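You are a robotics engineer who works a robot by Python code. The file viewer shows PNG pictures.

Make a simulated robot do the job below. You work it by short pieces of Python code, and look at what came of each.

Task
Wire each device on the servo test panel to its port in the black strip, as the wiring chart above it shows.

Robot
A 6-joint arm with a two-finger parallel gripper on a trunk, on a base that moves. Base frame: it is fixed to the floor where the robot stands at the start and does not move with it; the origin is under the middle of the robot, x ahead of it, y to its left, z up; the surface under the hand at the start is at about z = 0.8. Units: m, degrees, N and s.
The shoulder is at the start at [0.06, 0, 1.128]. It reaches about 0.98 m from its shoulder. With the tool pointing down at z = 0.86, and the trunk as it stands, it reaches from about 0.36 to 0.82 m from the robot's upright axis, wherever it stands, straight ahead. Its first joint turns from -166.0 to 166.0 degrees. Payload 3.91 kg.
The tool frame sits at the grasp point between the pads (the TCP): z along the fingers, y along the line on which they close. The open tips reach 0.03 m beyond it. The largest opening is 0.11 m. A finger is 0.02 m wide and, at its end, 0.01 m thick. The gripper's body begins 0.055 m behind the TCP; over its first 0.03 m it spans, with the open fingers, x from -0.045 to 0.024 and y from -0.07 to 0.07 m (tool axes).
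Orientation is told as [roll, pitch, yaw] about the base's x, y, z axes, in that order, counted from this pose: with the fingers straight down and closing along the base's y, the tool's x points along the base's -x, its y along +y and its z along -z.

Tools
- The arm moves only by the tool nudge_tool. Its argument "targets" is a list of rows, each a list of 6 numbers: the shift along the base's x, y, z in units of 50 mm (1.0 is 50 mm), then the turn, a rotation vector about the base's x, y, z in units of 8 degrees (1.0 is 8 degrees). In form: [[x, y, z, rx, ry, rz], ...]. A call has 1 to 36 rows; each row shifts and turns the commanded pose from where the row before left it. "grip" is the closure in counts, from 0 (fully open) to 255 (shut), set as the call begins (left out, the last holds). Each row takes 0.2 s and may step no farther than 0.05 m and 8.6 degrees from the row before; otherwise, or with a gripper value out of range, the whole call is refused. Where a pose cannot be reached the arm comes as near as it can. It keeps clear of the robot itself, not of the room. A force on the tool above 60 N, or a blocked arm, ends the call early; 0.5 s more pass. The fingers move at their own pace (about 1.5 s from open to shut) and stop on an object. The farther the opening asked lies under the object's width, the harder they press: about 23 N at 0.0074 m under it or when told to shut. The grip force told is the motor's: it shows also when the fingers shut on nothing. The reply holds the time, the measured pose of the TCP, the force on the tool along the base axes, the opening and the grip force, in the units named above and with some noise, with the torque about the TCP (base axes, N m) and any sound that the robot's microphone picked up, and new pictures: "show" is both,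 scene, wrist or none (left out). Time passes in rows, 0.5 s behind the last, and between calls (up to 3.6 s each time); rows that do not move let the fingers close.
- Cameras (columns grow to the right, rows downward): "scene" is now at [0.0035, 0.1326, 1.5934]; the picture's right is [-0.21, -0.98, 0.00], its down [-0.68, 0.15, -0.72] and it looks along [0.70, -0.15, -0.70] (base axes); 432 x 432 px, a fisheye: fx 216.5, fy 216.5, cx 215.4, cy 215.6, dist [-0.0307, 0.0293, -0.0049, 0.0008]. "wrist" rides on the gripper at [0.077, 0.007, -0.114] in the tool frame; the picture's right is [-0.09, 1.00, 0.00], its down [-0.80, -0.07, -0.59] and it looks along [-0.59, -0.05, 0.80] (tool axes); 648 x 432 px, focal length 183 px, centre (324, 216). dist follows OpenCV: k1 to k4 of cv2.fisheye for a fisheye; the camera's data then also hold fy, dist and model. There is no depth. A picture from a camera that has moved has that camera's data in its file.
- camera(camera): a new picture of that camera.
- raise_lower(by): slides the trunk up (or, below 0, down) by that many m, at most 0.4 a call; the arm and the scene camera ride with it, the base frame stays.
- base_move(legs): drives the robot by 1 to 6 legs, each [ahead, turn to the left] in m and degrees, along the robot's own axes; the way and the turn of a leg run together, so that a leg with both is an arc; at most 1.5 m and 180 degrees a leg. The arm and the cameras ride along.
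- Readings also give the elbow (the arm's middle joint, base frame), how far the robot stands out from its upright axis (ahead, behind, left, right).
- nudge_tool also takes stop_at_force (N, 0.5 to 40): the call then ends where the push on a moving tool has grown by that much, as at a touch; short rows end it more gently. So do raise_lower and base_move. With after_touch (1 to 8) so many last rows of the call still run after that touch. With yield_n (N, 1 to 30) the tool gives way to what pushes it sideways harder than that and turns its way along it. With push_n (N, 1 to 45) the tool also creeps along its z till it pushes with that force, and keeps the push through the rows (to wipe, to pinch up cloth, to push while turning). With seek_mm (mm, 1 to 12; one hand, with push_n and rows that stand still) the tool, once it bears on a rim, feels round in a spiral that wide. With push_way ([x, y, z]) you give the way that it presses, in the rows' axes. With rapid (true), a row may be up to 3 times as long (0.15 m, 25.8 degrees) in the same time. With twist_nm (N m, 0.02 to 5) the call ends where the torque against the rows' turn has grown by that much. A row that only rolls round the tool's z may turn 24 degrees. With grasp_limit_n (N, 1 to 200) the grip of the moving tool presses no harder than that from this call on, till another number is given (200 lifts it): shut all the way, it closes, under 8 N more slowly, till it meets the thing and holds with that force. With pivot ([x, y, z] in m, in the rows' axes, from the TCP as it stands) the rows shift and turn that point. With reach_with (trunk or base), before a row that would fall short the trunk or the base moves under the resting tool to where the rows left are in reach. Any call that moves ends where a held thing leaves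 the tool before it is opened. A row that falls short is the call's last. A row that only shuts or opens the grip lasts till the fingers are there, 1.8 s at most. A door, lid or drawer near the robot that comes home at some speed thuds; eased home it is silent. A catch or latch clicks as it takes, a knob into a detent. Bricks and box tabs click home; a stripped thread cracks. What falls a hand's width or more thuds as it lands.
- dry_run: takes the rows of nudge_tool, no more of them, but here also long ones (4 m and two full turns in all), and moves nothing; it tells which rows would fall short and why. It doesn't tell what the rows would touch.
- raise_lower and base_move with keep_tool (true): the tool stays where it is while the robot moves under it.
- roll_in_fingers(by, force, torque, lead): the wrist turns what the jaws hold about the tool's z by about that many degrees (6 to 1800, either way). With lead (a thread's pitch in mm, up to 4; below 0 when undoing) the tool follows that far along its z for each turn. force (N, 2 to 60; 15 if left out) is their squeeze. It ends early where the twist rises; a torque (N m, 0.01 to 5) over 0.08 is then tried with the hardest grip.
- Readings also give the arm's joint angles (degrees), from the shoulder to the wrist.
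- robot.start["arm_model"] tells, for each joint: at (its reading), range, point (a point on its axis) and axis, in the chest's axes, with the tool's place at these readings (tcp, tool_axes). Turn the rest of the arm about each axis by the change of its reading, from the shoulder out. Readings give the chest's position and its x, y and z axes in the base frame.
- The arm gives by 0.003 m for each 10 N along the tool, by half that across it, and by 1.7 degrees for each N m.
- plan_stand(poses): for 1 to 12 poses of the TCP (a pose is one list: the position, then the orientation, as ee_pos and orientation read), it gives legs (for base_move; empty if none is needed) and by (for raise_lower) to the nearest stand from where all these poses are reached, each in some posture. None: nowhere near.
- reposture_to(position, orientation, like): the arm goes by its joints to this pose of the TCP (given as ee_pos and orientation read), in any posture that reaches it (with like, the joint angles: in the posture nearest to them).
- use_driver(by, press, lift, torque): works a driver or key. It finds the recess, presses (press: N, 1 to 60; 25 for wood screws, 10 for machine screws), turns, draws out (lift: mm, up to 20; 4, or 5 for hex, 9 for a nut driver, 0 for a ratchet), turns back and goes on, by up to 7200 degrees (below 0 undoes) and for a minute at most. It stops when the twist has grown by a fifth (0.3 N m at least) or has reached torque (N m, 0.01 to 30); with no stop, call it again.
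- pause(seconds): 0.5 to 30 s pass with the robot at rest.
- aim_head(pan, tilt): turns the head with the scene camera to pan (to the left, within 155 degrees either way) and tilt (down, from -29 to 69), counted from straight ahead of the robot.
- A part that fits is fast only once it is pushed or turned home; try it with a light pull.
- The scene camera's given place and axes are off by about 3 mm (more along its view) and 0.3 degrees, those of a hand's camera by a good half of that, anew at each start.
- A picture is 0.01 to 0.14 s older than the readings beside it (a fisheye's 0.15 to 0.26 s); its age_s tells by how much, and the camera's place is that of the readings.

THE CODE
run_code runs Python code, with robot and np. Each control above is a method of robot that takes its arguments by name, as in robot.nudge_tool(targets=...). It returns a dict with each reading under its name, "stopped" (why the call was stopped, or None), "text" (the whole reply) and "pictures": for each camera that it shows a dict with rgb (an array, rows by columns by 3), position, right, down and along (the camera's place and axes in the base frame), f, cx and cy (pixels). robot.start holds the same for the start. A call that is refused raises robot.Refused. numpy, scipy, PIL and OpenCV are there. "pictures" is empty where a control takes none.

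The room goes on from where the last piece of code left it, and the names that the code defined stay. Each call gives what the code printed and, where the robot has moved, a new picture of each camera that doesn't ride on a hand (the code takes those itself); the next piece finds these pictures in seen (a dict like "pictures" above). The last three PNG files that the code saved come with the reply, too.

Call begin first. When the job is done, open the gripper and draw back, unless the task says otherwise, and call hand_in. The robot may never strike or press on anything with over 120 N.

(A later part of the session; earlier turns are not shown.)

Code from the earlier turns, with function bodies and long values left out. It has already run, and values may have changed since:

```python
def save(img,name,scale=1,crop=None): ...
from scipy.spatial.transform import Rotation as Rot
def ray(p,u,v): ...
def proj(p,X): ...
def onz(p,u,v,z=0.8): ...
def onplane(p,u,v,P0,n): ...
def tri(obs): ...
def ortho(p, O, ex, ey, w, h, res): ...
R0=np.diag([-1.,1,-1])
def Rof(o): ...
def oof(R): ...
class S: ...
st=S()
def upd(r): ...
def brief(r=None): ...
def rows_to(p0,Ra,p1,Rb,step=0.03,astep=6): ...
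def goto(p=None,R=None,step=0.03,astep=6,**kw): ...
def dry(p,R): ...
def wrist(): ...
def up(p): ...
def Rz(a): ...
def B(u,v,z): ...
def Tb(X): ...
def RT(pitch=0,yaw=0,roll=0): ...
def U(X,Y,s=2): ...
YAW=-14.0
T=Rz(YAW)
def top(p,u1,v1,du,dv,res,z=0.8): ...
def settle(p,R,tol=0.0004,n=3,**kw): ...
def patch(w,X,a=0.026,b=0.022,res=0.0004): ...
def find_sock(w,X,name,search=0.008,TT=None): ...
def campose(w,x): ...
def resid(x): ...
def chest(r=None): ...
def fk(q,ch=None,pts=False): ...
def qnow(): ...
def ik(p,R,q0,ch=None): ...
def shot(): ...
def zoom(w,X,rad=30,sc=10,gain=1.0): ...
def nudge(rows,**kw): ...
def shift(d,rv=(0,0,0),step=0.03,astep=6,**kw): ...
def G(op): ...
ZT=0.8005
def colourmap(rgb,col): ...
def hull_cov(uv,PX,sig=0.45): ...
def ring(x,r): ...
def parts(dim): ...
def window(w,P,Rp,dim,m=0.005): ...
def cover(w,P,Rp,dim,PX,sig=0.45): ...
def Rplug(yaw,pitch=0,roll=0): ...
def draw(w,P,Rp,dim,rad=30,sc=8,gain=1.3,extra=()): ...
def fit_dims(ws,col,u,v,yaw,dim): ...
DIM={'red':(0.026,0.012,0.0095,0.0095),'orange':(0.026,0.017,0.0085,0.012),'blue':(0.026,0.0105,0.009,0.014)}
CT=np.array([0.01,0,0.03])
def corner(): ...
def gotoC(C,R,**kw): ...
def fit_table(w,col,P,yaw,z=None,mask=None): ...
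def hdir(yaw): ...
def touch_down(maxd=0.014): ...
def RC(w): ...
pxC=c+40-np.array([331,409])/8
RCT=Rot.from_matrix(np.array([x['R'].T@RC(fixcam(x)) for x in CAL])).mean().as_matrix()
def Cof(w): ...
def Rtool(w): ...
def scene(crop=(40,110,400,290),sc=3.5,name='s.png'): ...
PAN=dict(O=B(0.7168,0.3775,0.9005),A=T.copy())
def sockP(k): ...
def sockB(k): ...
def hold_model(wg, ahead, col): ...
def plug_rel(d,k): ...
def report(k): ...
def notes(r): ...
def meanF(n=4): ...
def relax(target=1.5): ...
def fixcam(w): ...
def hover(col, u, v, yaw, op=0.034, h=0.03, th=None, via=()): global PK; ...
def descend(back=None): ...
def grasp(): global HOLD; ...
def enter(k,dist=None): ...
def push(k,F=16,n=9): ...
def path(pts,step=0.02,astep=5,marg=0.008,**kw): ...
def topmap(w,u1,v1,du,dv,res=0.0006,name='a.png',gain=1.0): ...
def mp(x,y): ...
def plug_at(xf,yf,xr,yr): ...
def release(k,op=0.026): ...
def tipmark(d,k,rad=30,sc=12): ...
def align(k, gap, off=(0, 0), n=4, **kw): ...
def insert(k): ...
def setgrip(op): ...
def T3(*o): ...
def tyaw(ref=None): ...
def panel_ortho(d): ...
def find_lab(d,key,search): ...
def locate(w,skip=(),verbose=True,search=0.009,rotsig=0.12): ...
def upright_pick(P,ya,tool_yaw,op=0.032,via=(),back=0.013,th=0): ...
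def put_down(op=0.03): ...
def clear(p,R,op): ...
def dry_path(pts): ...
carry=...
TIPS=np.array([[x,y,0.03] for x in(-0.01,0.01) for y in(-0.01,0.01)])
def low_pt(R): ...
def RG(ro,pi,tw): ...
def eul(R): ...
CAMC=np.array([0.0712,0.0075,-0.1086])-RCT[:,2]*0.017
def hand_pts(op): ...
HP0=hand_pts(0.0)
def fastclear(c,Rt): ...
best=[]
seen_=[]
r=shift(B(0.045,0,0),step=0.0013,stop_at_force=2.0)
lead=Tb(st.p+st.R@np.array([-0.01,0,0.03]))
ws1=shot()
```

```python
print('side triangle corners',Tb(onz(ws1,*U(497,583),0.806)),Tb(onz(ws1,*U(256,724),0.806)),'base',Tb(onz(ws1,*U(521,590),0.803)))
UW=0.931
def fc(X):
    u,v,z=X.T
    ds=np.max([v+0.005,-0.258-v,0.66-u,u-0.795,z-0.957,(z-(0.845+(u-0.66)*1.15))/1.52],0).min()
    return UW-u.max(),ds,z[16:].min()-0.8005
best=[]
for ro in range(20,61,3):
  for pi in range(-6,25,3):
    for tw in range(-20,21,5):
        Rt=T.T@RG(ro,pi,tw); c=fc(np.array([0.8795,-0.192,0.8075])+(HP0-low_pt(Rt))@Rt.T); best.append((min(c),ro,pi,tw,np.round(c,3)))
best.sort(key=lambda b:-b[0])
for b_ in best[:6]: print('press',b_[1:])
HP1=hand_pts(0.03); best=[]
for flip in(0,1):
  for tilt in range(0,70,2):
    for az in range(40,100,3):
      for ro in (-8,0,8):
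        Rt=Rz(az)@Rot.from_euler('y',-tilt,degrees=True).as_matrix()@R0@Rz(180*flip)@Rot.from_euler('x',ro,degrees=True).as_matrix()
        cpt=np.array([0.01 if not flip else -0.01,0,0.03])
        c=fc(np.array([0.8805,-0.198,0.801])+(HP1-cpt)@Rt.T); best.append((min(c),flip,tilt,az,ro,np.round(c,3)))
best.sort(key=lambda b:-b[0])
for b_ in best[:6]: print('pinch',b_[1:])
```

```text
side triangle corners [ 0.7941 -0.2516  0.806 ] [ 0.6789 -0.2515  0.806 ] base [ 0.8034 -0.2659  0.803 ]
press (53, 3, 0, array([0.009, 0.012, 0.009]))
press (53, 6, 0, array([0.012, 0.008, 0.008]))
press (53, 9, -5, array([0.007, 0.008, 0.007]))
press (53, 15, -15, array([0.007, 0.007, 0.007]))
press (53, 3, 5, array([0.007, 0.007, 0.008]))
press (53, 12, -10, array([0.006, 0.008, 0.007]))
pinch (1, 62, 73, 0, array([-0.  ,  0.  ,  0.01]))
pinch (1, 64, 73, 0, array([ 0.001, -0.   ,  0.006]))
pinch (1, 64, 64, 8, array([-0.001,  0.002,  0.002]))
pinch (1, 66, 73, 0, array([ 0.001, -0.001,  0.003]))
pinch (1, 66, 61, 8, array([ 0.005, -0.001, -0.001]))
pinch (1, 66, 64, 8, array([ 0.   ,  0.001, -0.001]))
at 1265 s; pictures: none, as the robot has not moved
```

```python
import inspect
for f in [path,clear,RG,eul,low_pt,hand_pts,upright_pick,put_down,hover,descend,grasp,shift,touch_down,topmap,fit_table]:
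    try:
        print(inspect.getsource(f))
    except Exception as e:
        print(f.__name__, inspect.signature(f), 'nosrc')
w=shot()
save(up(w),'w.png') if False else None
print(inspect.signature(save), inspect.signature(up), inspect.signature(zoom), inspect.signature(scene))
print(corner())
```

```text
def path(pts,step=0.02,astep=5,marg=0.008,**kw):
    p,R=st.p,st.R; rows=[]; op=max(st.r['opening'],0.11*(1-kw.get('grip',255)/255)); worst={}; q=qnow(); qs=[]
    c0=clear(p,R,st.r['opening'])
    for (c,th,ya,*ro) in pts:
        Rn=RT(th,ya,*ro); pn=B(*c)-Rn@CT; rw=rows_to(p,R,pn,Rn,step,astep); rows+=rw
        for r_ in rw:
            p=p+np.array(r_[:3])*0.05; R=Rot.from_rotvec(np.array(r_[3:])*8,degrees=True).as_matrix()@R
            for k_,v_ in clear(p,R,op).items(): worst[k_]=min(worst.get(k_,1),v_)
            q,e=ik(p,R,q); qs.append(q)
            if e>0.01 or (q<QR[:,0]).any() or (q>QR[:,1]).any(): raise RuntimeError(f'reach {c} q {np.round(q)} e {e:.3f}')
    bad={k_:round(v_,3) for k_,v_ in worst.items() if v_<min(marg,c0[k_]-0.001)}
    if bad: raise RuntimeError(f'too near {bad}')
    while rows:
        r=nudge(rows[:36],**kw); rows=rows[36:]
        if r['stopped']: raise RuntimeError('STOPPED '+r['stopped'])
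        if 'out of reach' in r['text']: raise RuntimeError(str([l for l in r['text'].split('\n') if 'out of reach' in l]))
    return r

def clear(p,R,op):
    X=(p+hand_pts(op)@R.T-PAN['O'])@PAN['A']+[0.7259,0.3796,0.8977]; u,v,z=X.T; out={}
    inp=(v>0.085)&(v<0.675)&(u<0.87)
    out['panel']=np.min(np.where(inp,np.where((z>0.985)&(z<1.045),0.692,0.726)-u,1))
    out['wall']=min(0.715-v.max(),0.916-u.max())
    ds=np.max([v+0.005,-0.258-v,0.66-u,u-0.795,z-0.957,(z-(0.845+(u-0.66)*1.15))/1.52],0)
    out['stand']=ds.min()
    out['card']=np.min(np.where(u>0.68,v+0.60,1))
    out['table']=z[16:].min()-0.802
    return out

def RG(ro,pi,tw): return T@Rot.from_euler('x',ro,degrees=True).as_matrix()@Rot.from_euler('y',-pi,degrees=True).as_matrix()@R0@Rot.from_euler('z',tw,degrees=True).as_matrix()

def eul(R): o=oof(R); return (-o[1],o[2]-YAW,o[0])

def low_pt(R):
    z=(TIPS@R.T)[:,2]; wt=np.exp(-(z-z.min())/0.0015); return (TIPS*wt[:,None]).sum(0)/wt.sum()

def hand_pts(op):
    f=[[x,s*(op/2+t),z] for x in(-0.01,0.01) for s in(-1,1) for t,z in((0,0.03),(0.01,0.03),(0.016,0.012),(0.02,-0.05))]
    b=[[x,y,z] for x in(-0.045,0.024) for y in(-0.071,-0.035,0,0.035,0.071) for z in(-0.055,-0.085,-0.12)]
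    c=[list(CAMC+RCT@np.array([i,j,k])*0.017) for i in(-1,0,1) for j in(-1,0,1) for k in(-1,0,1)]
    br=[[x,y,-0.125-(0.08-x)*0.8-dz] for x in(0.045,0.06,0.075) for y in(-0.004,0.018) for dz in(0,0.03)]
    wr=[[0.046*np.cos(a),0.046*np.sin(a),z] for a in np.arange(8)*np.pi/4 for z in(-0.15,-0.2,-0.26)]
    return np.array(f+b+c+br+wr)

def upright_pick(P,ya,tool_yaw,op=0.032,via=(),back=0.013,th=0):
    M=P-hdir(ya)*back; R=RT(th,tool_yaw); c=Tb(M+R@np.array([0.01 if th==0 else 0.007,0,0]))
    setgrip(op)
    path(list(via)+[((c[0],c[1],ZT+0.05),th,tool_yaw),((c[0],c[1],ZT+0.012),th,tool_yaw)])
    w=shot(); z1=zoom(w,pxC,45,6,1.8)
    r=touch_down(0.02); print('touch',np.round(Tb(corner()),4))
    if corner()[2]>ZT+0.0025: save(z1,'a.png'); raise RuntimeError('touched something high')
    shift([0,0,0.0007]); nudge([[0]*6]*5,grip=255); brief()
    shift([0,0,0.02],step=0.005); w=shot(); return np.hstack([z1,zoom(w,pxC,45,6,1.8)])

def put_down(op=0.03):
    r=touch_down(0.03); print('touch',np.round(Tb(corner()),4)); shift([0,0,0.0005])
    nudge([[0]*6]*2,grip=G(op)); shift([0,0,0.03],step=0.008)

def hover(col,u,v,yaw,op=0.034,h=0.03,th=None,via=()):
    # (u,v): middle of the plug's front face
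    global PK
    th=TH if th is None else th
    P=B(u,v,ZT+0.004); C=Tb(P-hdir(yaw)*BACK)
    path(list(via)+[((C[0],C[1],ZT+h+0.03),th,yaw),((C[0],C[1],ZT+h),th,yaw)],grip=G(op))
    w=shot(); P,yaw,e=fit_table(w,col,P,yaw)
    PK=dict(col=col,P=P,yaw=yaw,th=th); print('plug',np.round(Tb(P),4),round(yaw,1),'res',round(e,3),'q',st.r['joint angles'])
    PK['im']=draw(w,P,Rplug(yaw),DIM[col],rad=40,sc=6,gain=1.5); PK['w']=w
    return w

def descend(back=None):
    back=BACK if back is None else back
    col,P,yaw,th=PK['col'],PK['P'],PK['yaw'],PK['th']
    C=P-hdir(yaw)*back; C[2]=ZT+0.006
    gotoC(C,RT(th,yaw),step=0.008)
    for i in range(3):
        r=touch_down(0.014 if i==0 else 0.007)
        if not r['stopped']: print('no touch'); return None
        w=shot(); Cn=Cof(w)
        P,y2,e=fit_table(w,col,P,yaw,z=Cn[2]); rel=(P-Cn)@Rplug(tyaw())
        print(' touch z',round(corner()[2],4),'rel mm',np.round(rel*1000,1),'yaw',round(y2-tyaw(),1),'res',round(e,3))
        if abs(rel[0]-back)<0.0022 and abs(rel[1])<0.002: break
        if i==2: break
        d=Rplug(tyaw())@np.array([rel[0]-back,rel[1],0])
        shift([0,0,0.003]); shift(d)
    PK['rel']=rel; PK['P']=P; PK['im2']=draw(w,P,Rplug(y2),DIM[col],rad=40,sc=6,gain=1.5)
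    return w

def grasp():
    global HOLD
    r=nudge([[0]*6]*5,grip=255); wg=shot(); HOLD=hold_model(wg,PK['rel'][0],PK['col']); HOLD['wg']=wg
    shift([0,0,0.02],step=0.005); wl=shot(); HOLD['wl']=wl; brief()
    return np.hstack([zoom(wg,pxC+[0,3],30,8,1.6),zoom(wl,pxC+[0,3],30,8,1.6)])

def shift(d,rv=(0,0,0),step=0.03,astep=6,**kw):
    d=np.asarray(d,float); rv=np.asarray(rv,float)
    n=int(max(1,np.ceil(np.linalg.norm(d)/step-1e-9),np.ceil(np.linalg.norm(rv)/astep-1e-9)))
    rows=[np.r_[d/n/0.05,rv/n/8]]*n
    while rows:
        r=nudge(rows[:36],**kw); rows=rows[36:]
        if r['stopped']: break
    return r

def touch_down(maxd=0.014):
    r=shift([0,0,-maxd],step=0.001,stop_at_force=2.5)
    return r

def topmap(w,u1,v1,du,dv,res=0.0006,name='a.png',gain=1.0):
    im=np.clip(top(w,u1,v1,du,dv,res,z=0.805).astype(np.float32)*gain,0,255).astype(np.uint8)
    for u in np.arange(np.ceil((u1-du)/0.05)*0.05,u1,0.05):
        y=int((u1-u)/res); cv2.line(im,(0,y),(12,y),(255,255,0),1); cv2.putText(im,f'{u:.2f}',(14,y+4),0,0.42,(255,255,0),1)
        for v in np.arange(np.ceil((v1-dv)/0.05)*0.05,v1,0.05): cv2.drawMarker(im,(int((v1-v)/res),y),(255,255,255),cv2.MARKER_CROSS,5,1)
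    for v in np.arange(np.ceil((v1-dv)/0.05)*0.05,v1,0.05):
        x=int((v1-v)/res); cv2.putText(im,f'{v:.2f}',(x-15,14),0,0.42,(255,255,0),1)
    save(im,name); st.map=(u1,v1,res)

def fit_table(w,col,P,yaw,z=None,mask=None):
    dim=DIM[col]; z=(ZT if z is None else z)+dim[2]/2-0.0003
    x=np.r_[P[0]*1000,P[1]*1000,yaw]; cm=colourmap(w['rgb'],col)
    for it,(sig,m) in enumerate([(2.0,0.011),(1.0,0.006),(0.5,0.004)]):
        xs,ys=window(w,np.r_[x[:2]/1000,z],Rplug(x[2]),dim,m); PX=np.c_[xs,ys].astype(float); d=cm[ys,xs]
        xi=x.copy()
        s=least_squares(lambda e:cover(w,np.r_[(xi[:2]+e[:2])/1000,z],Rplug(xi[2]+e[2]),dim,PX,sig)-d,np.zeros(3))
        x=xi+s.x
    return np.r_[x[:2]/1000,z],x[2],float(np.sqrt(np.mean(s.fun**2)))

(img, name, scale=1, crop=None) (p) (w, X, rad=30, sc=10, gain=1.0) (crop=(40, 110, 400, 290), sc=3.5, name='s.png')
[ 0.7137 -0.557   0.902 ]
at 1265 s; pictures: scene
```

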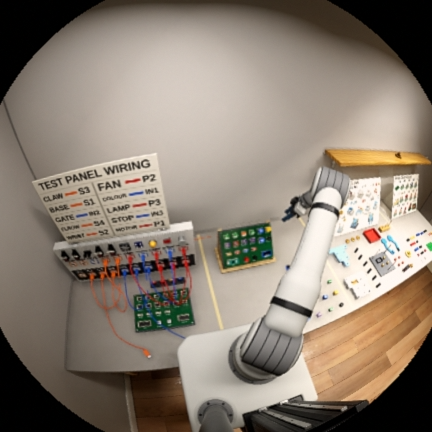

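```python
w=shot(); save(w['rgb'],'w.png',2)
print(TIPS, CT)
print(carry)
print(st.r['text'])
```

```text
[[-0.01 -0.01  0.03]
 [-0.01  0.01  0.03]
 [ 0.01 -0.01  0.03]
 [ 0.01  0.01  0.03]] [0.01 0.   0.03]
[((0.72, -0.38, 1.4), 42, -45), ((0.66, -0.15, 1.4), 42, -15), ((0.63, 0.15, 1.4), 42, 10), ((0.5, 0.42, 1.38), 42, 35), ((0.385, 0.49, 1.28), 42, 45)]
clock: 1265.6
ee_pos: [0.7085, -0.5609, 0.9329]
orientation: [0.3, -30.3, 35.7]
contact_force: [0.4, 0.3, -0.3]
mean force: [0.14, -0.3, -0.03]
wrist_torque: [0.01, 0.05, 0.02]
opening: 0.05
finger_force: 0.1
joint angles: [41.1, 59.4, 0.0, 71.1, 37.0, 56.7, -114.5]
elbow: [0.4536, -0.3698, 1.323]
joints allow a turn about the tool's z of: [280.0, -50.0]
trunk travel left (down, up): [-0.576, 0.034]
robot x, y, heading: [0.1928, -0.0505, -14.9]
stands out: [0.672, 0.26, 0.263, 0.502]
chest position: [0.1937, -0.0528, 1.1511]
chest axes: [[0.9663, -0.2573, -0.0002], [0.2573, 0.9663, 0.0], [0.0002, -0.0001, 1.0]]
head pan, tilt: [-12.3, 44.3]
at 1266 s; pictures: scene, w.png
```

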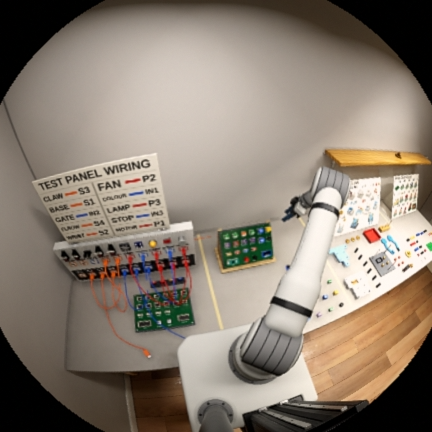

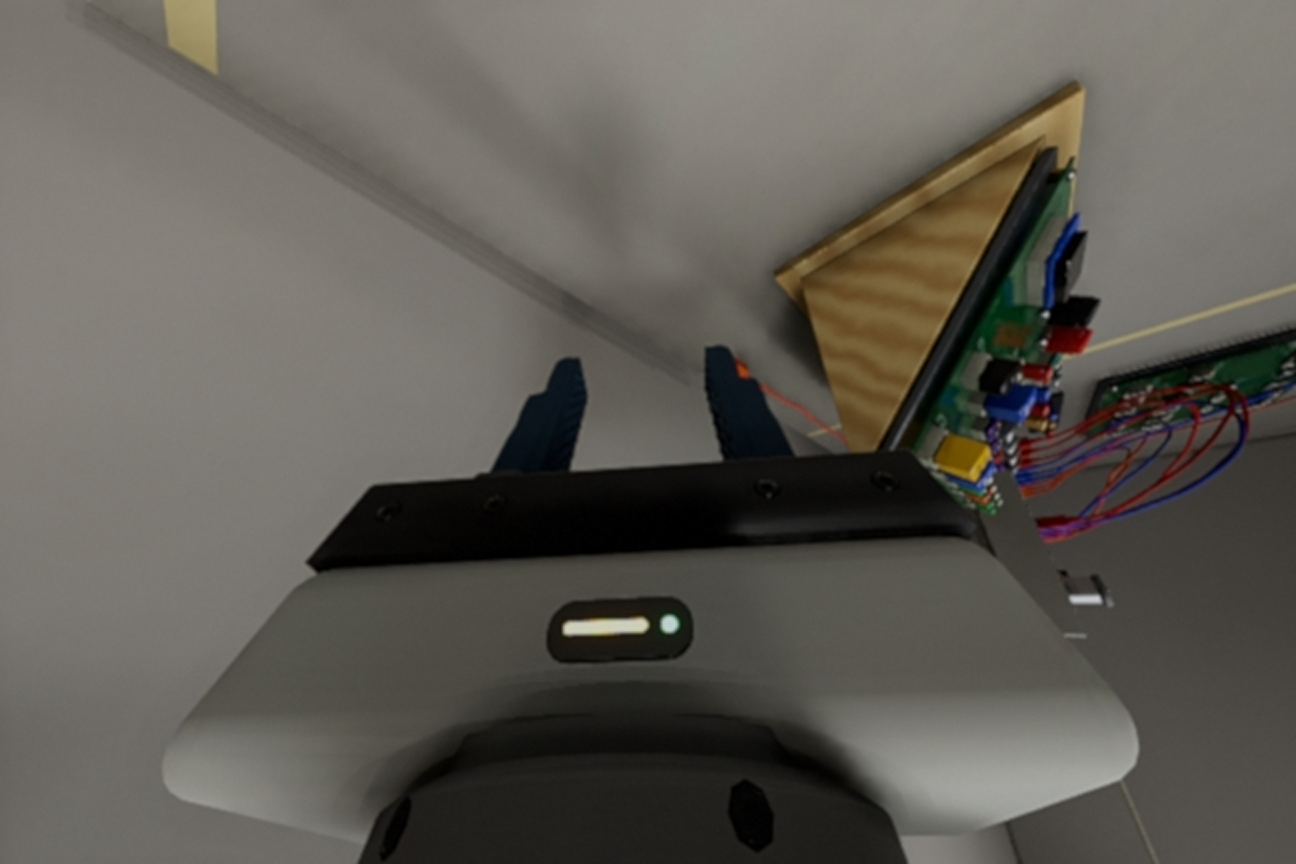

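```python
def clear(p,R,op):
    X=(p+hand_pts(op)@R.T-PAN['O'])@PAN['A']+[0.7259,0.3796,0.8977]; u,v,z=X.T; out={}
    inp=(v>0.085)&(v<0.675)&(u<0.87)
    out['panel']=np.min(np.where(inp,np.where((z>0.985)&(z<1.045),0.692,0.726)-u,1))
    out['wall']=min(0.715-v.max(),0.931-u.max())
    ds=np.max([v+0.005,-0.258-v,0.66-u,u-0.795,z-0.957,(z-(0.845+(u-0.66)*1.15))/1.52],0)
    out['stand']=ds.min()
    out['card']=np.min(np.where(u>0.68,v+0.60,1))
    out['table']=z[16:].min()-0.802
    return out
def Cfor(L,R): return Tb(B(*L)-R@low_pt(R)+R@CT)
for ro in (48,53,56):
  for pi in (3,6,9):
    R=RG(ro,pi,0); p=B(0.8795,-0.192,0.8075)-R@low_pt(R)
    print(ro,pi,np.round(eul(R),1),{k:round(v,4) for k,v in clear(p,R,0).items()},np.round(low_pt(R),4))
R=RG(53,5,0); e=eul(R)
pts=[((0.83,-0.37,0.93),15,30,15),(Cfor((0.85,-0.33,0.87),R),*e),(Cfor((0.8795,-0.27,0.83),R),*e),(Cfor((0.8795,-0.192,0.82),R),*e)]
p,Rc=st.p,st.R; q=qnow()
for (c,th,ya,*ro) in pts:
    Rn=RT(th,ya,*ro); pn=B(*c)-Rn@CT; worst={}
    for r_ in rows_to(p,Rc,pn,Rn,0.02,5):
        p=p+np.array(r_[:3])*0.05; Rc=Rot.from_rotvec(np.array(r_[3:])*8,degrees=True).as_matrix()@Rc
        for k_,v_ in clear(p,Rc,0).items(): worst[k_]=min(worst.get(k_,1),round(v_,4))
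        q,er=ik(p,Rc,q)
    print(np.round(c,3),worst,np.round(q),round(er,4))
print(dry_path(pts))
```

```text
48 3 [ 2.  -2.2 48. ] {'panel': np.float64(1.0), 'wall': np.float64(0.0087), 'stand': np.float64(0.0024), 'card': np.float64(0.1686), 'table': np.float64(0.0162)} [ 0.0023 -0.01    0.03  ]
48 6 [ 4.  -4.5 48.2] {'panel': np.float64(1.0), 'wall': np.float64(0.0113), 'stand': np.float64(-0.001), 'card': np.float64(0.1693), 'table': np.float64(0.0154)} [ 0.0044 -0.01    0.03  ]
48 9 [ 6.  -6.7 48.4] {'panel': np.float64(1.0), 'wall': np.float64(0.0144), 'stand': np.float64(-0.0045), 'card': np.float64(0.1704), 'table': np.float64(0.0145)} [ 0.006 -0.01   0.03 ]
53 3 [ 1.8 -2.4 53. ] {'panel': np.float64(1.0), 'wall': np.float64(0.0089), 'stand': np.float64(0.0116), 'card': np.float64(0.155), 'table': np.float64(0.0072)} [ 0.0021 -0.01    0.03  ]
53 6 [ 3.6 -4.8 53.2] {'panel': np.float64(1.0), 'wall': np.float64(0.0116), 'stand': np.float64(0.008), 'card': np.float64(0.1557), 'table': np.float64(0.0064)} [ 0.004 -0.01   0.03 ]
53 9 [ 5.4 -7.2 53.3] {'panel': np.float64(1.0), 'wall': np.float64(0.0148), 'stand': np.float64(0.0042), 'card': np.float64(0.1569), 'table': np.float64(0.0056)} [ 0.0056 -0.01    0.03  ]
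56 3 [ 1.7 -2.5 56. ] {'panel': np.float64(1.0), 'wall': np.float64(0.009), 'stand': np.float64(0.0169), 'card': np.float64(0.1477), 'table': np.float64(0.0017)} [ 0.0019 -0.01    0.03  ]
56 6 [ 3.4 -5.  56.1] {'panel': np.float64(1.0), 'wall': np.float64(0.0119), 'stand': np.float64(0.0131), 'card': np.float64(0.1485), 'table': np.float64(0.001)} [ 0.0037 -0.01    0.03  ]
56 9 [ 5.  -7.5 56.3] {'panel': np.float64(1.0), 'wall': np.float64(0.0151), 'stand': np.float64(0.0092), 'card': np.float64(0.1498), 'table': np.float64(0.0002)} [ 0.0052 -0.01    0.03  ]
[ 0.83 -0.37  0.93] {'panel': 1, 'wall': np.float64(0.0239), 'stand': np.float64(0.0594), 'card': np.float64(0.0863), 'table': np.float64(0.1697)} [ 37.  62.  58.  20.  70. -79.] 0.0
[ 0.843 -0.324  0.878] {'panel': 1, 'wall': np.float64(0.0237), 'stand': np.float64(0.0595), 'card': np.float64(0.0174), 'table': np.float64(0.0692)} [ 41.  94.  11.  43. 106. -39.] 0.0054
[ 0.873 -0.264  0.838] {'panel': 1, 'wall': np.float64(0.0107), 'stand': np.float64(0.0492), 'card': np.float64(0.0324), 'table': np.float64(0.0292)} [ 36.  91.  25.  44.  96. -42.] 0.0
[ 0.873 -0.186  0.828] {'panel': 1, 'wall': np.float64(0.0107), 'stand': np.float64(0.0092), 'card': np.float64(0.0969), 'table': np.float64(0.0192)} [ 31.  80.  51.  47.  82. -50.] 0.0
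would fall short: row 6 (row 6: the arm is stretched; short by 0.005 m and 3.0 degrees; another posture of the arm reaches the last pose; with reach_with the robot looks for a place from which the rows are in reach)
at 1266 s; pictures: scene
```

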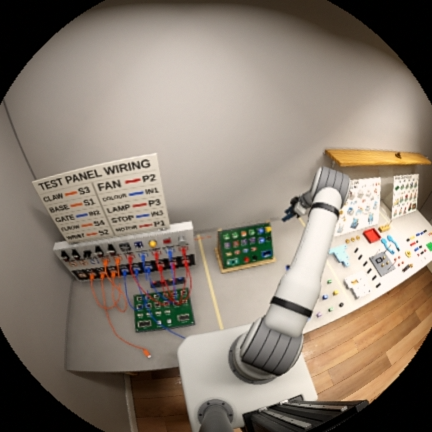

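```python
def WP(L,ro,pi=5):
    R=RG(ro,pi,0); return (Cfor(L,R),*eul(R))
def chk(pts,op=0):
    p,Rc=st.p,st.R; q=qnow()
    for (c,th,ya,*ro) in pts:
        Rn=RT(th,ya,*ro); pn=B(*c)-Rn@CT; worst={}; em=0
        for r_ in rows_to(p,Rc,pn,Rn,0.02,5):
            p=p+np.array(r_[:3])*0.05; Rc=Rot.from_rotvec(np.array(r_[3:])*8,degrees=True).as_matrix()@Rc
            for k_,v_ in clear(p,Rc,op).items(): worst[k_]=min(worst.get(k_,1),round(float(v_),4))
            q,er=ik(p,Rc,q); em=max(em,er)
        P=fk(q,pts=True)[2]
        print(np.round(c,3),worst,np.round(q),round(em,4),'\n    joints',[list(np.round(Tb(x),2).astype(float)) for x in P[2:]])
pts=[((0.83,-0.37,0.92),12,20,10),WP((0.86,-0.32,0.87),30),WP((0.8795,-0.27,0.84),45),WP((0.8795,-0.235,0.83),52)]
chk(pts+[WP((0.8795,-0.192,0.82),53)])
print(dry_path(pts+[WP((0.8795,-0.192,0.82),53)]))
```

```text
[ 0.83 -0.37  0.92] {'panel': 1, 'wall': 0.0354, 'stand': 0.0548, 'card': 0.0903, 'table': 0.1681} [ 36.  59.  66.  18.  59. -68.] 0.0 
    joints [[np.float64(0.55), np.float64(-0.22), np.float64(1.33)], [np.float64(0.64), np.float64(-0.3), np.float64(1.29)], [np.float64(0.81), np.float64(-0.42), np.float64(1.15)], [np.float64(0.82), np.float64(-0.41), np.float64(1.08)]]
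[ 0.855 -0.311  0.875] {'panel': 1, 'wall': 0.0289, 'stand': 0.0384, 'card': 0.1042, 'table': 0.1094} [ 35.  71.  52.  28.  74. -47.] 0.0 
    joints [[np.float64(0.58), np.float64(-0.23), np.float64(1.25)], [np.float64(0.67), np.float64(-0.3), np.float64(1.22)], [np.float64(0.84), np.float64(-0.43), np.float64(1.08)], [np.float64(0.85), np.float64(-0.39), np.float64(1.02)]]
[ 0.873 -0.263  0.847] {'panel': 1, 'wall': 0.0102, 'stand': 0.043, 'card': 0.0998, 'table': 0.0535} [ 34.  81.  40.  39.  85. -46.] 0.0 
    joints [[np.float64(0.59), np.float64(-0.24), np.float64(1.17)], [np.float64(0.69), np.float64(-0.31), np.float64(1.14)], [np.float64(0.86), np.float64(-0.43), np.float64(1.01)], [np.float64(0.87), np.float64(-0.38), np.float64(0.96)]]
[ 0.873 -0.228  0.838] {'panel': 1, 'wall': 0.0104, 'stand': 0.0504, 'card': 0.1071, 'table': 0.031} [ 33.  83.  42.  44.  87. -47.] 0.0 
    joints [[np.float64(0.59), np.float64(-0.23), np.float64(1.16)], [np.float64(0.69), np.float64(-0.3), np.float64(1.13)], [np.float64(0.86), np.float64(-0.41), np.float64(0.98)], [np.float64(0.87), np.float64(-0.36), np.float64(0.94)]]
[ 0.873 -0.186  0.828] {'panel': 1, 'wall': 0.0106, 'stand': 0.0092, 'card': 0.1284, 'table': 0.0192} [ 31.  80.  51.  47.  82. -50.] 0.0 
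    joints [[np.float64(0.6), np.float64(-0.21), np.float64(1.18)], [np.float64(0.7), np.float64(-0.27), np.float64(1.13)], [np.float64(0.86), np.float64(-0.37), np.float64(0.97)], [np.float64(0.87), np.float64(-0.32), np.float64(0.93)]]
every row is in reach
at 1266 s; pictures: scene
```

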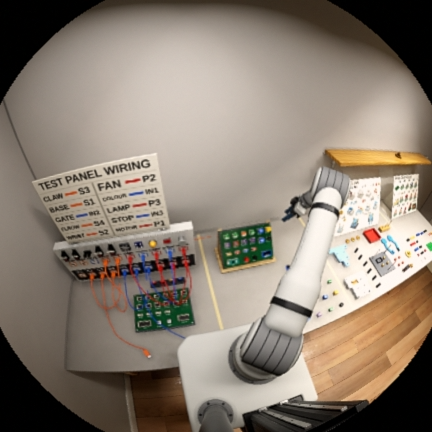

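```python
setgrip(0.0)
path([((0.82,-0.37,0.92),14,20,10),WP((0.85,-0.32,0.87),30,7)],step=0.015,astep=4,grip=255)
path([WP((0.875,-0.27,0.84),45,7),WP((0.8795,-0.235,0.83),52,6)],step=0.008,astep=3,grip=255,stop_at_force=4)
brief(); print(st.r['joint angles'])
w=shot(); save(w['rgb'],'w.png',2); save(zoom(w,pxC,60,7,1.8),'a.png')
scene((230,140,400,280),5)
```

```text
t 1274.6 pos [0.7933, -0.4605, 0.8573] ori [51.9, -3.8, -18.6] F [-0.3, -0.2, 0.4] T [-0.01, 0.02, -0.01] open 0.0 gf 18.0 stop None
[33.5, 82.4, 0.0, 42.7, 44.8, 86.4, -47.9]
at 1275 s; pictures: scene, w.png, a.png, s.png
```

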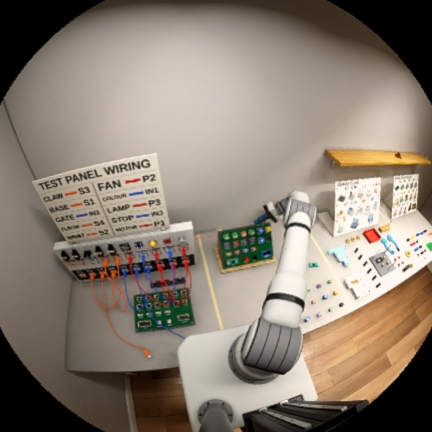

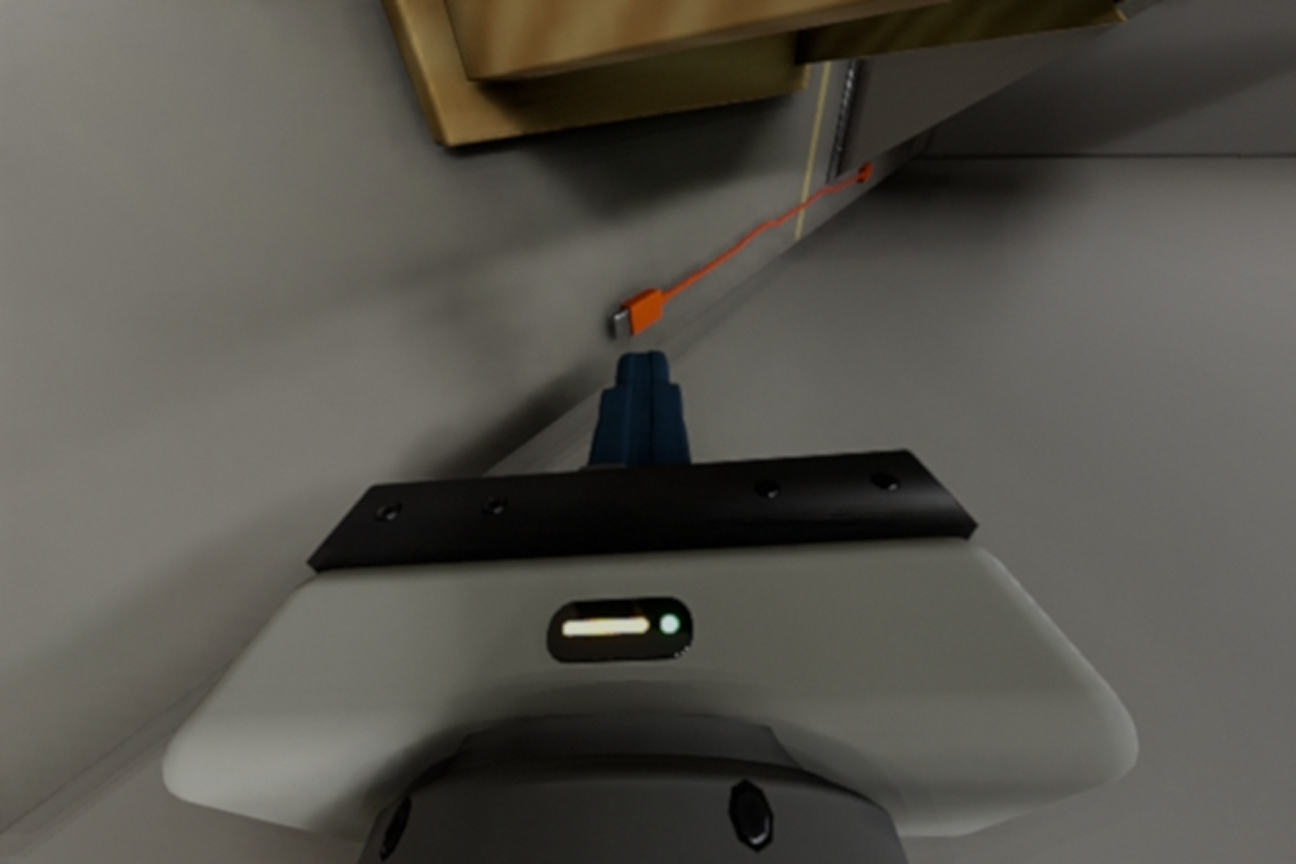

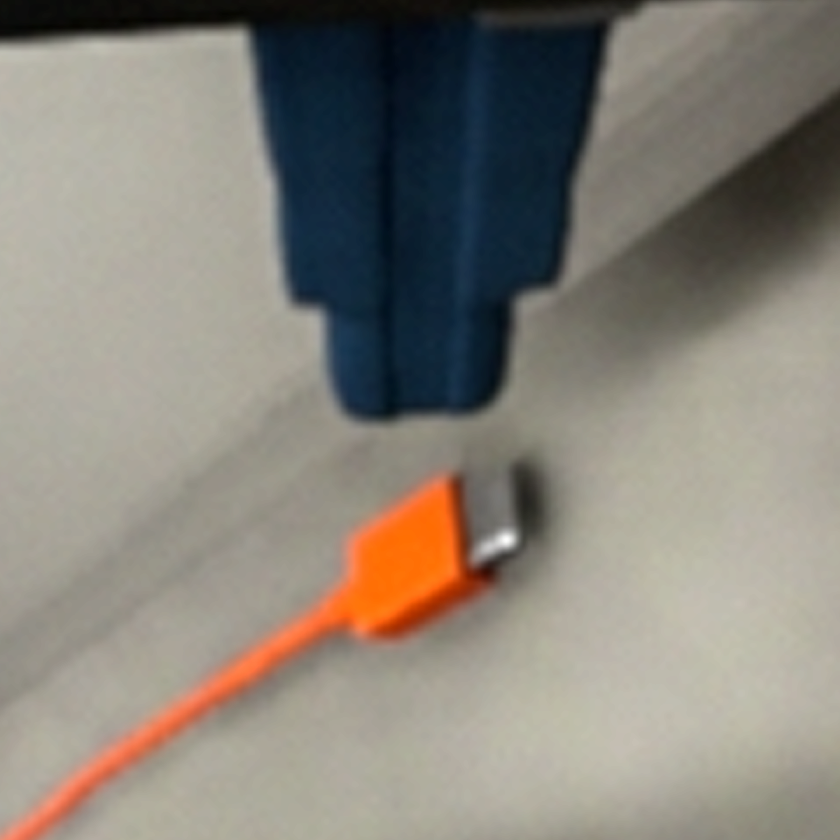

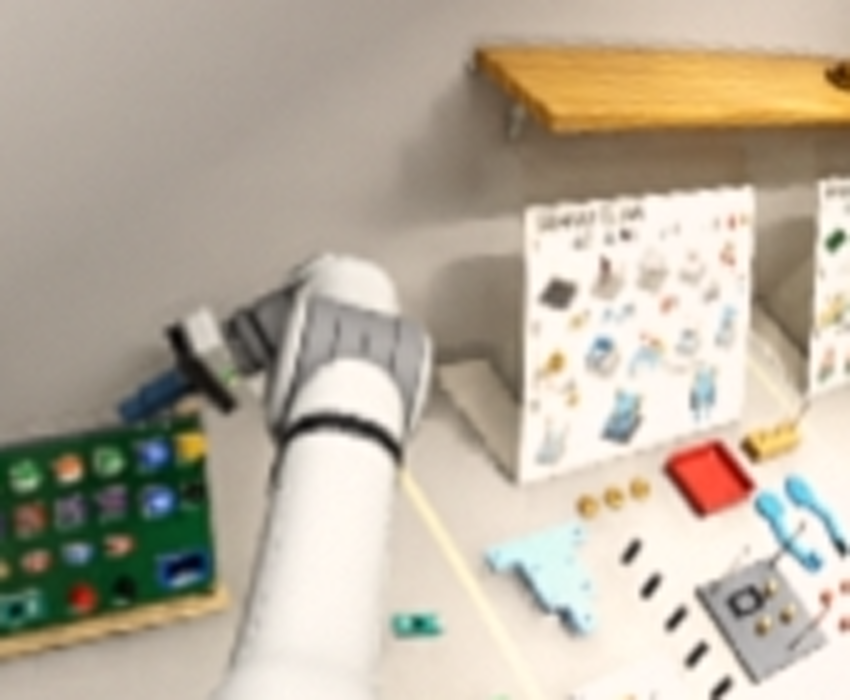

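```python
P,ya,e=fit_table(w,'orange',B(0.8805,-0.203,ZT+0.004),-90); print(np.round(Tb(P),4),ya,e, DIM['orange'])
def Lnow(): return Tb(st.p+st.R@low_pt(st.R))
print('L',np.round(Lnow(),4))
Pu=Tb(P-hdir(ya)*0.012)
path([WP((Pu[0]+0.002,Pu[1],0.818),53,5.5)],step=0.005,astep=3,grip=255,stop_at_force=3,marg=0.006)
brief(); print('L',np.round(Lnow(),4))
w=shot(); save(w['rgb'],'w.png',2); save(zoom(w,pxC,60,7,1.8),'a.png')
```

```text
[ 0.8813 -0.1962  0.8038] -89.58353397515776 0.1463501232895318 (0.0255, 0.0155, 0.0072, 0.012)
L [ 0.8804 -0.2367  0.8313]
Traceback (most recent call last):
  File "code108", line 5, in <module>
    path([WP((Pu[0]+0.002,Pu[1],0.818),53,5.5)],step=0.005,astep=3,grip=255,stop_at_force=3,marg=0.006)
    ~~~~^^^^^^^^^^^^^^^^^^^^^^^^^^^^^^^^^^^^^^^^^^^^^^^^^^^^^^^^^^^^^^^^^^^^^^^^^^^^^^^^^^^^^^^^^^^^^^^
  File "code38", line 28, in path
    if bad: raise RuntimeError(f'too near {bad}')
            ^^^^^^^^^^^^^^^^^^^^^^^^^^^^^^^^^^^^^
RuntimeError: too near {'stand': np.float64(0.001)}
at 1275 s; pictures: none, as the robot has not moved
```

```python
print('cam now',np.round(Tb(w['position']),4), CAMC)
for v in (-0.195,-0.191,-0.187):
  for ro,pi in ((53,4),(54,4),(54,5),(55,5)):
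    R=RG(ro,pi,0); p=B(0.8805,v,0.8075)-R@low_pt(R)
    print(v,ro,pi,{k:round(float(x),4) for k,x in clear(p,R,0).items() if k in('wall','stand','table')},np.round(Tb(p+R@CAMC),3))
path([WP((0.8805,-0.194,0.815),53.5,4.5)],step=0.005,astep=3,grip=255,stop_at_force=3,marg=0.006)
brief(); print('L',np.round(Lnow(),4))
w=shot(); save(w['rgb'],'w.png',2); save(zoom(w,pxC,60,7,1.8),'a.png')
P,ya,e=fit_table(w,'orange',P,-90); print(np.round(Tb(P),4),ya,e)
```

```text
cam now [ 0.7972 -0.329   0.9258] [ 0.0813  0.0084 -0.1223]
-0.195 53 4 {'wall': 0.0088, 'stand': 0.0134, 'table': 0.0069} [ 0.792 -0.301  0.91 ]
-0.195 54 4 {'wall': 0.0088, 'stand': 0.0152, 'table': 0.0051} [ 0.791 -0.303  0.908]
-0.195 54 5 {'wall': 0.0098, 'stand': 0.014, 'table': 0.0049} [ 0.79  -0.301  0.908]
-0.195 55 5 {'wall': 0.0098, 'stand': 0.0157, 'table': 0.0031} [ 0.789 -0.303  0.906]
-0.191 53 4 {'wall': 0.0088, 'stand': 0.0094, 'table': 0.0069} [ 0.792 -0.297  0.91 ]
-0.191 54 4 {'wall': 0.0088, 'stand': 0.0112, 'table': 0.0051} [ 0.791 -0.299  0.908]
-0.191 54 5 {'wall': 0.0098, 'stand': 0.01, 'table': 0.0049} [ 0.79  -0.297  0.908]
-0.191 55 5 {'wall': 0.0098, 'stand': 0.0117, 'table': 0.0031} [ 0.789 -0.299  0.906]
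-0.187 53 4 {'wall': 0.0088, 'stand': 0.0054, 'table': 0.0069} [ 0.792 -0.293  0.91 ]
-0.187 54 4 {'wall': 0.0088, 'stand': 0.0072, 'table': 0.0051} [ 0.791 -0.295  0.908]
-0.187 54 5 {'wall': 0.0098, 'stand': 0.006, 'table': 0.0049} [ 0.79  -0.293  0.908]
-0.187 55 5 {'wall': 0.0098, 'stand': 0.0077, 'table': 0.0031} [ 0.789 -0.295  0.906]
t 1277.4 pos [0.8021, -0.4175, 0.8405] ori [53.7, -3.2, -17.7] F [-0.4, -0.1, 0.3] T [0.01, -0.03, 0.01] open 0.0 gf 18.1 stop None
L [ 0.8783 -0.1927  0.8145]
[ 0.8812 -0.1975  0.8038] -90.31189659839794 0.26073469433111235
at 1278 s; pictures: scene, w.png, a.png
```

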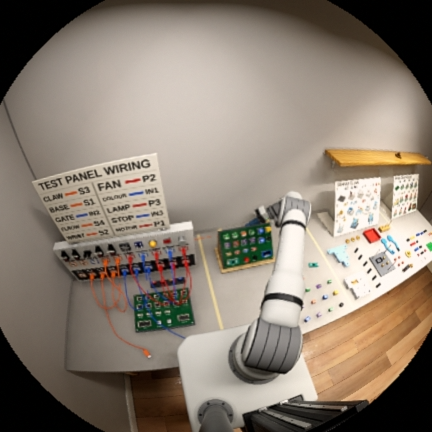

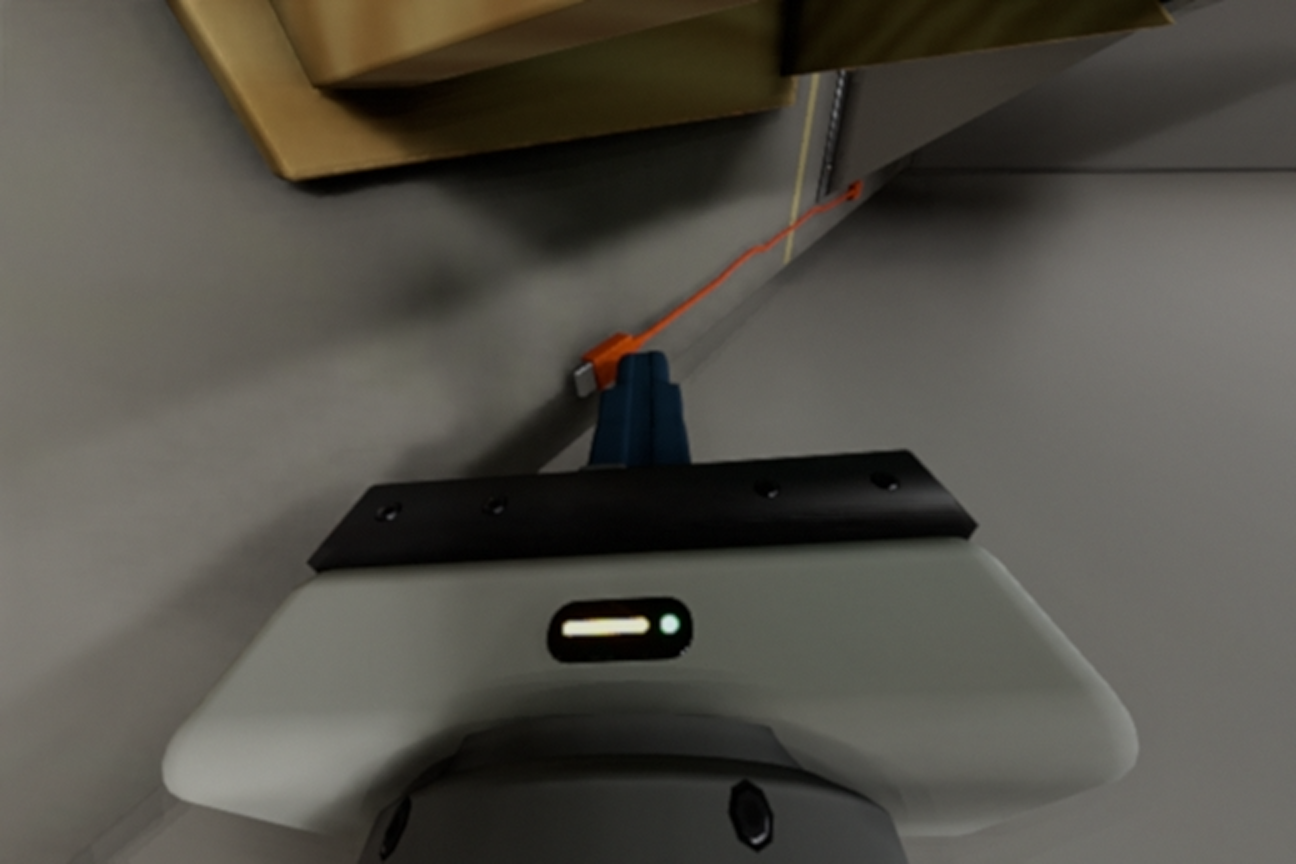

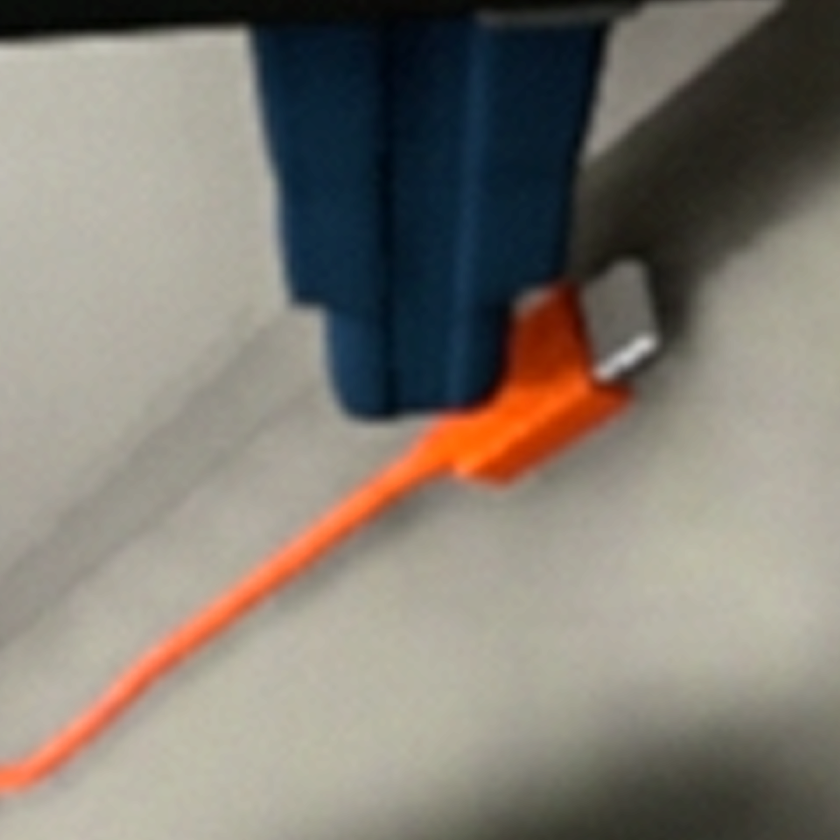

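```python
shift(T@np.array([0.001,0.001,0]),stop_at_force=3)
r=shift([0,0,-0.014],step=0.001,stop_at_force=2.0); brief(); print('L',np.round(Lnow(),4))
w=shot(); brief(); print(st.r.get('mean force')); save(zoom(w,pxC,45,9,1.8),'a.png')
```

```text
t 1280.4 pos [0.8023, -0.4168, 0.8346] ori [53.7, -3.0, -17.6] F [0.0, 0.8, 1.0] T [0.01, 0.0, -0.01] open 0.0 gf 18.5 stop stopped in row 7: the force on the tool changed by as much as was asked; the commanded pose now lies on the row's line, as far along as the tool got
L [ 0.8785 -0.192   0.8086]
t 1280.8 pos [0.8023, -0.4168, 0.8346] ori [53.7, -3.0, -17.6] F [0.7, -0.2, 1.2] T [0.04, 0.03, 0.0] open 0.0 gf 17.8 stop None
[0.45, 0.29, 1.24]
at 1281 s; pictures: scene, a.png
```

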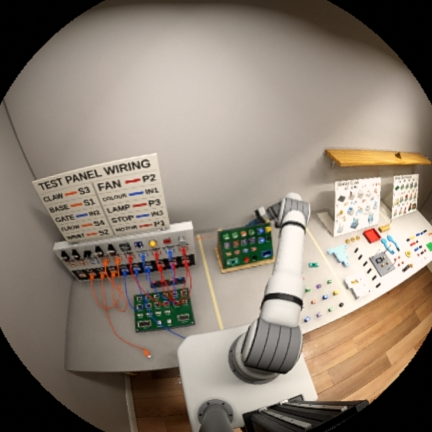

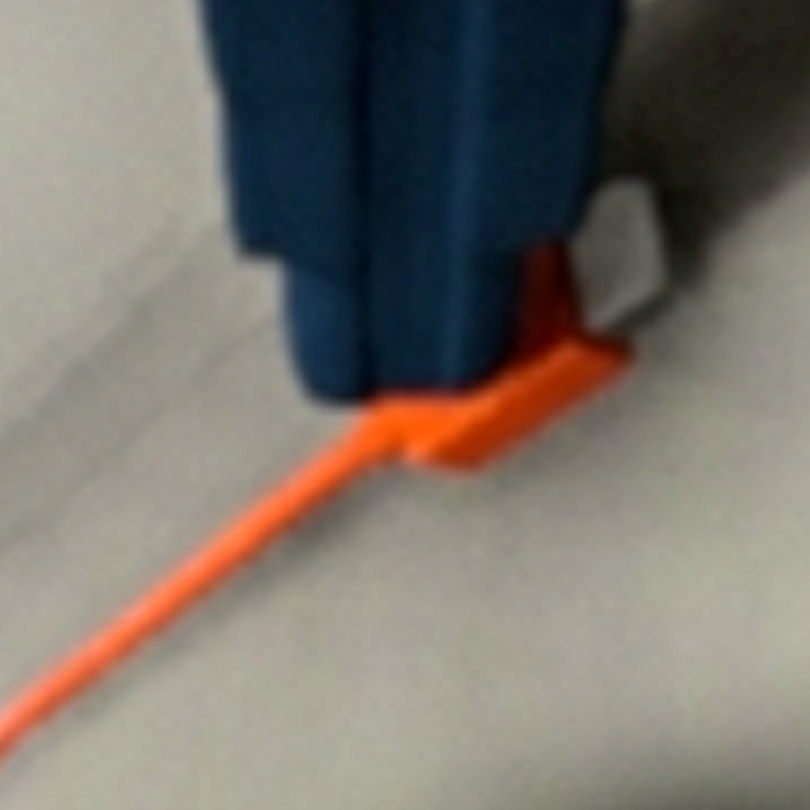

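```python
shift([0,0,-0.0004]); w0=shot(); print(st.r.get('mean force'))
r=shift(T@np.array([-0.001,-0.012,0]),step=0.002,stop_at_force=8); w=shot(); brief(); print(st.r.get('mean force'),np.round(Lnow(),4))
save(np.hstack([zoom(w0,pxC,45,7,1.8),zoom(w,pxC,45,7,1.8)]),'a.png')
```

```text
[-0.8, -0.63, 1.03]
t 1284.0 pos [0.7979, -0.4296, 0.834] ori [53.7, -3.0, -17.6] F [1.1, 0.4, 0.8] T [-0.01, -0.03, -0.01] open 0.0 gf 18.1 stop None
[0.25, 0.04, 0.84] [ 0.8773 -0.2055  0.808 ]
at 1284 s; pictures: scene, a.png
```

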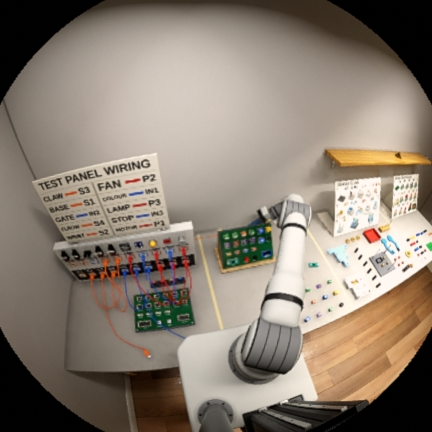

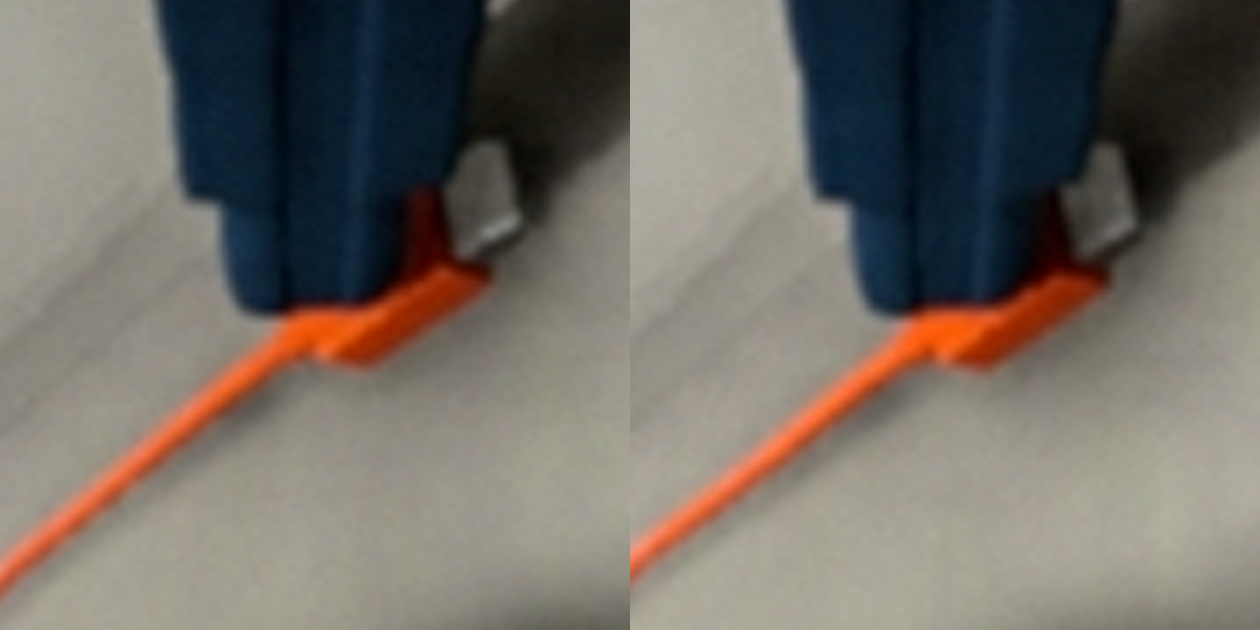

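```python
shift([0,0,-0.0009]); w0=shot(); print(st.r.get('mean force'))
ims=[zoom(w0,pxC,45,5,1.8)]
for d in ([-0.006,-0.02,0],[-0.008,-0.025,0]):
    r=shift(T@np.array(d),step=0.002,stop_at_force=8); w=shot(); brief(); print(st.r.get('mean force'),np.round(Lnow(),4))
    ims.append(zoom(w,pxC,45,5,1.8))
save(np.hstack(ims),'a.png'); save(w['rgb'],'w.png',2)
```

```text
[0.0, -1.99, 4.94]
t 1288.2 pos [0.7897, -0.4455, 0.8345] ori [54.1, -3.0, -17.8] F [0.9, 1.6, 5.1] T [0.2, -0.05, -0.05] open 0.0 gf 18.0 stop None
[0.85, 2.63, 5.45] [ 0.8732 -0.2227  0.8087]
t 1291.8 pos [0.775, -0.4673, 0.8341] ori [53.9, -2.9, -17.8] F [1.6, 1.4, 4.1] T [0.11, -0.01, 0.02] open 0.0 gf 18.0 stop None
[1.26, 2.01, 3.91] [ 0.8643 -0.2475  0.8082]
at 1292 s; pictures: scene, a.png, w.png
```

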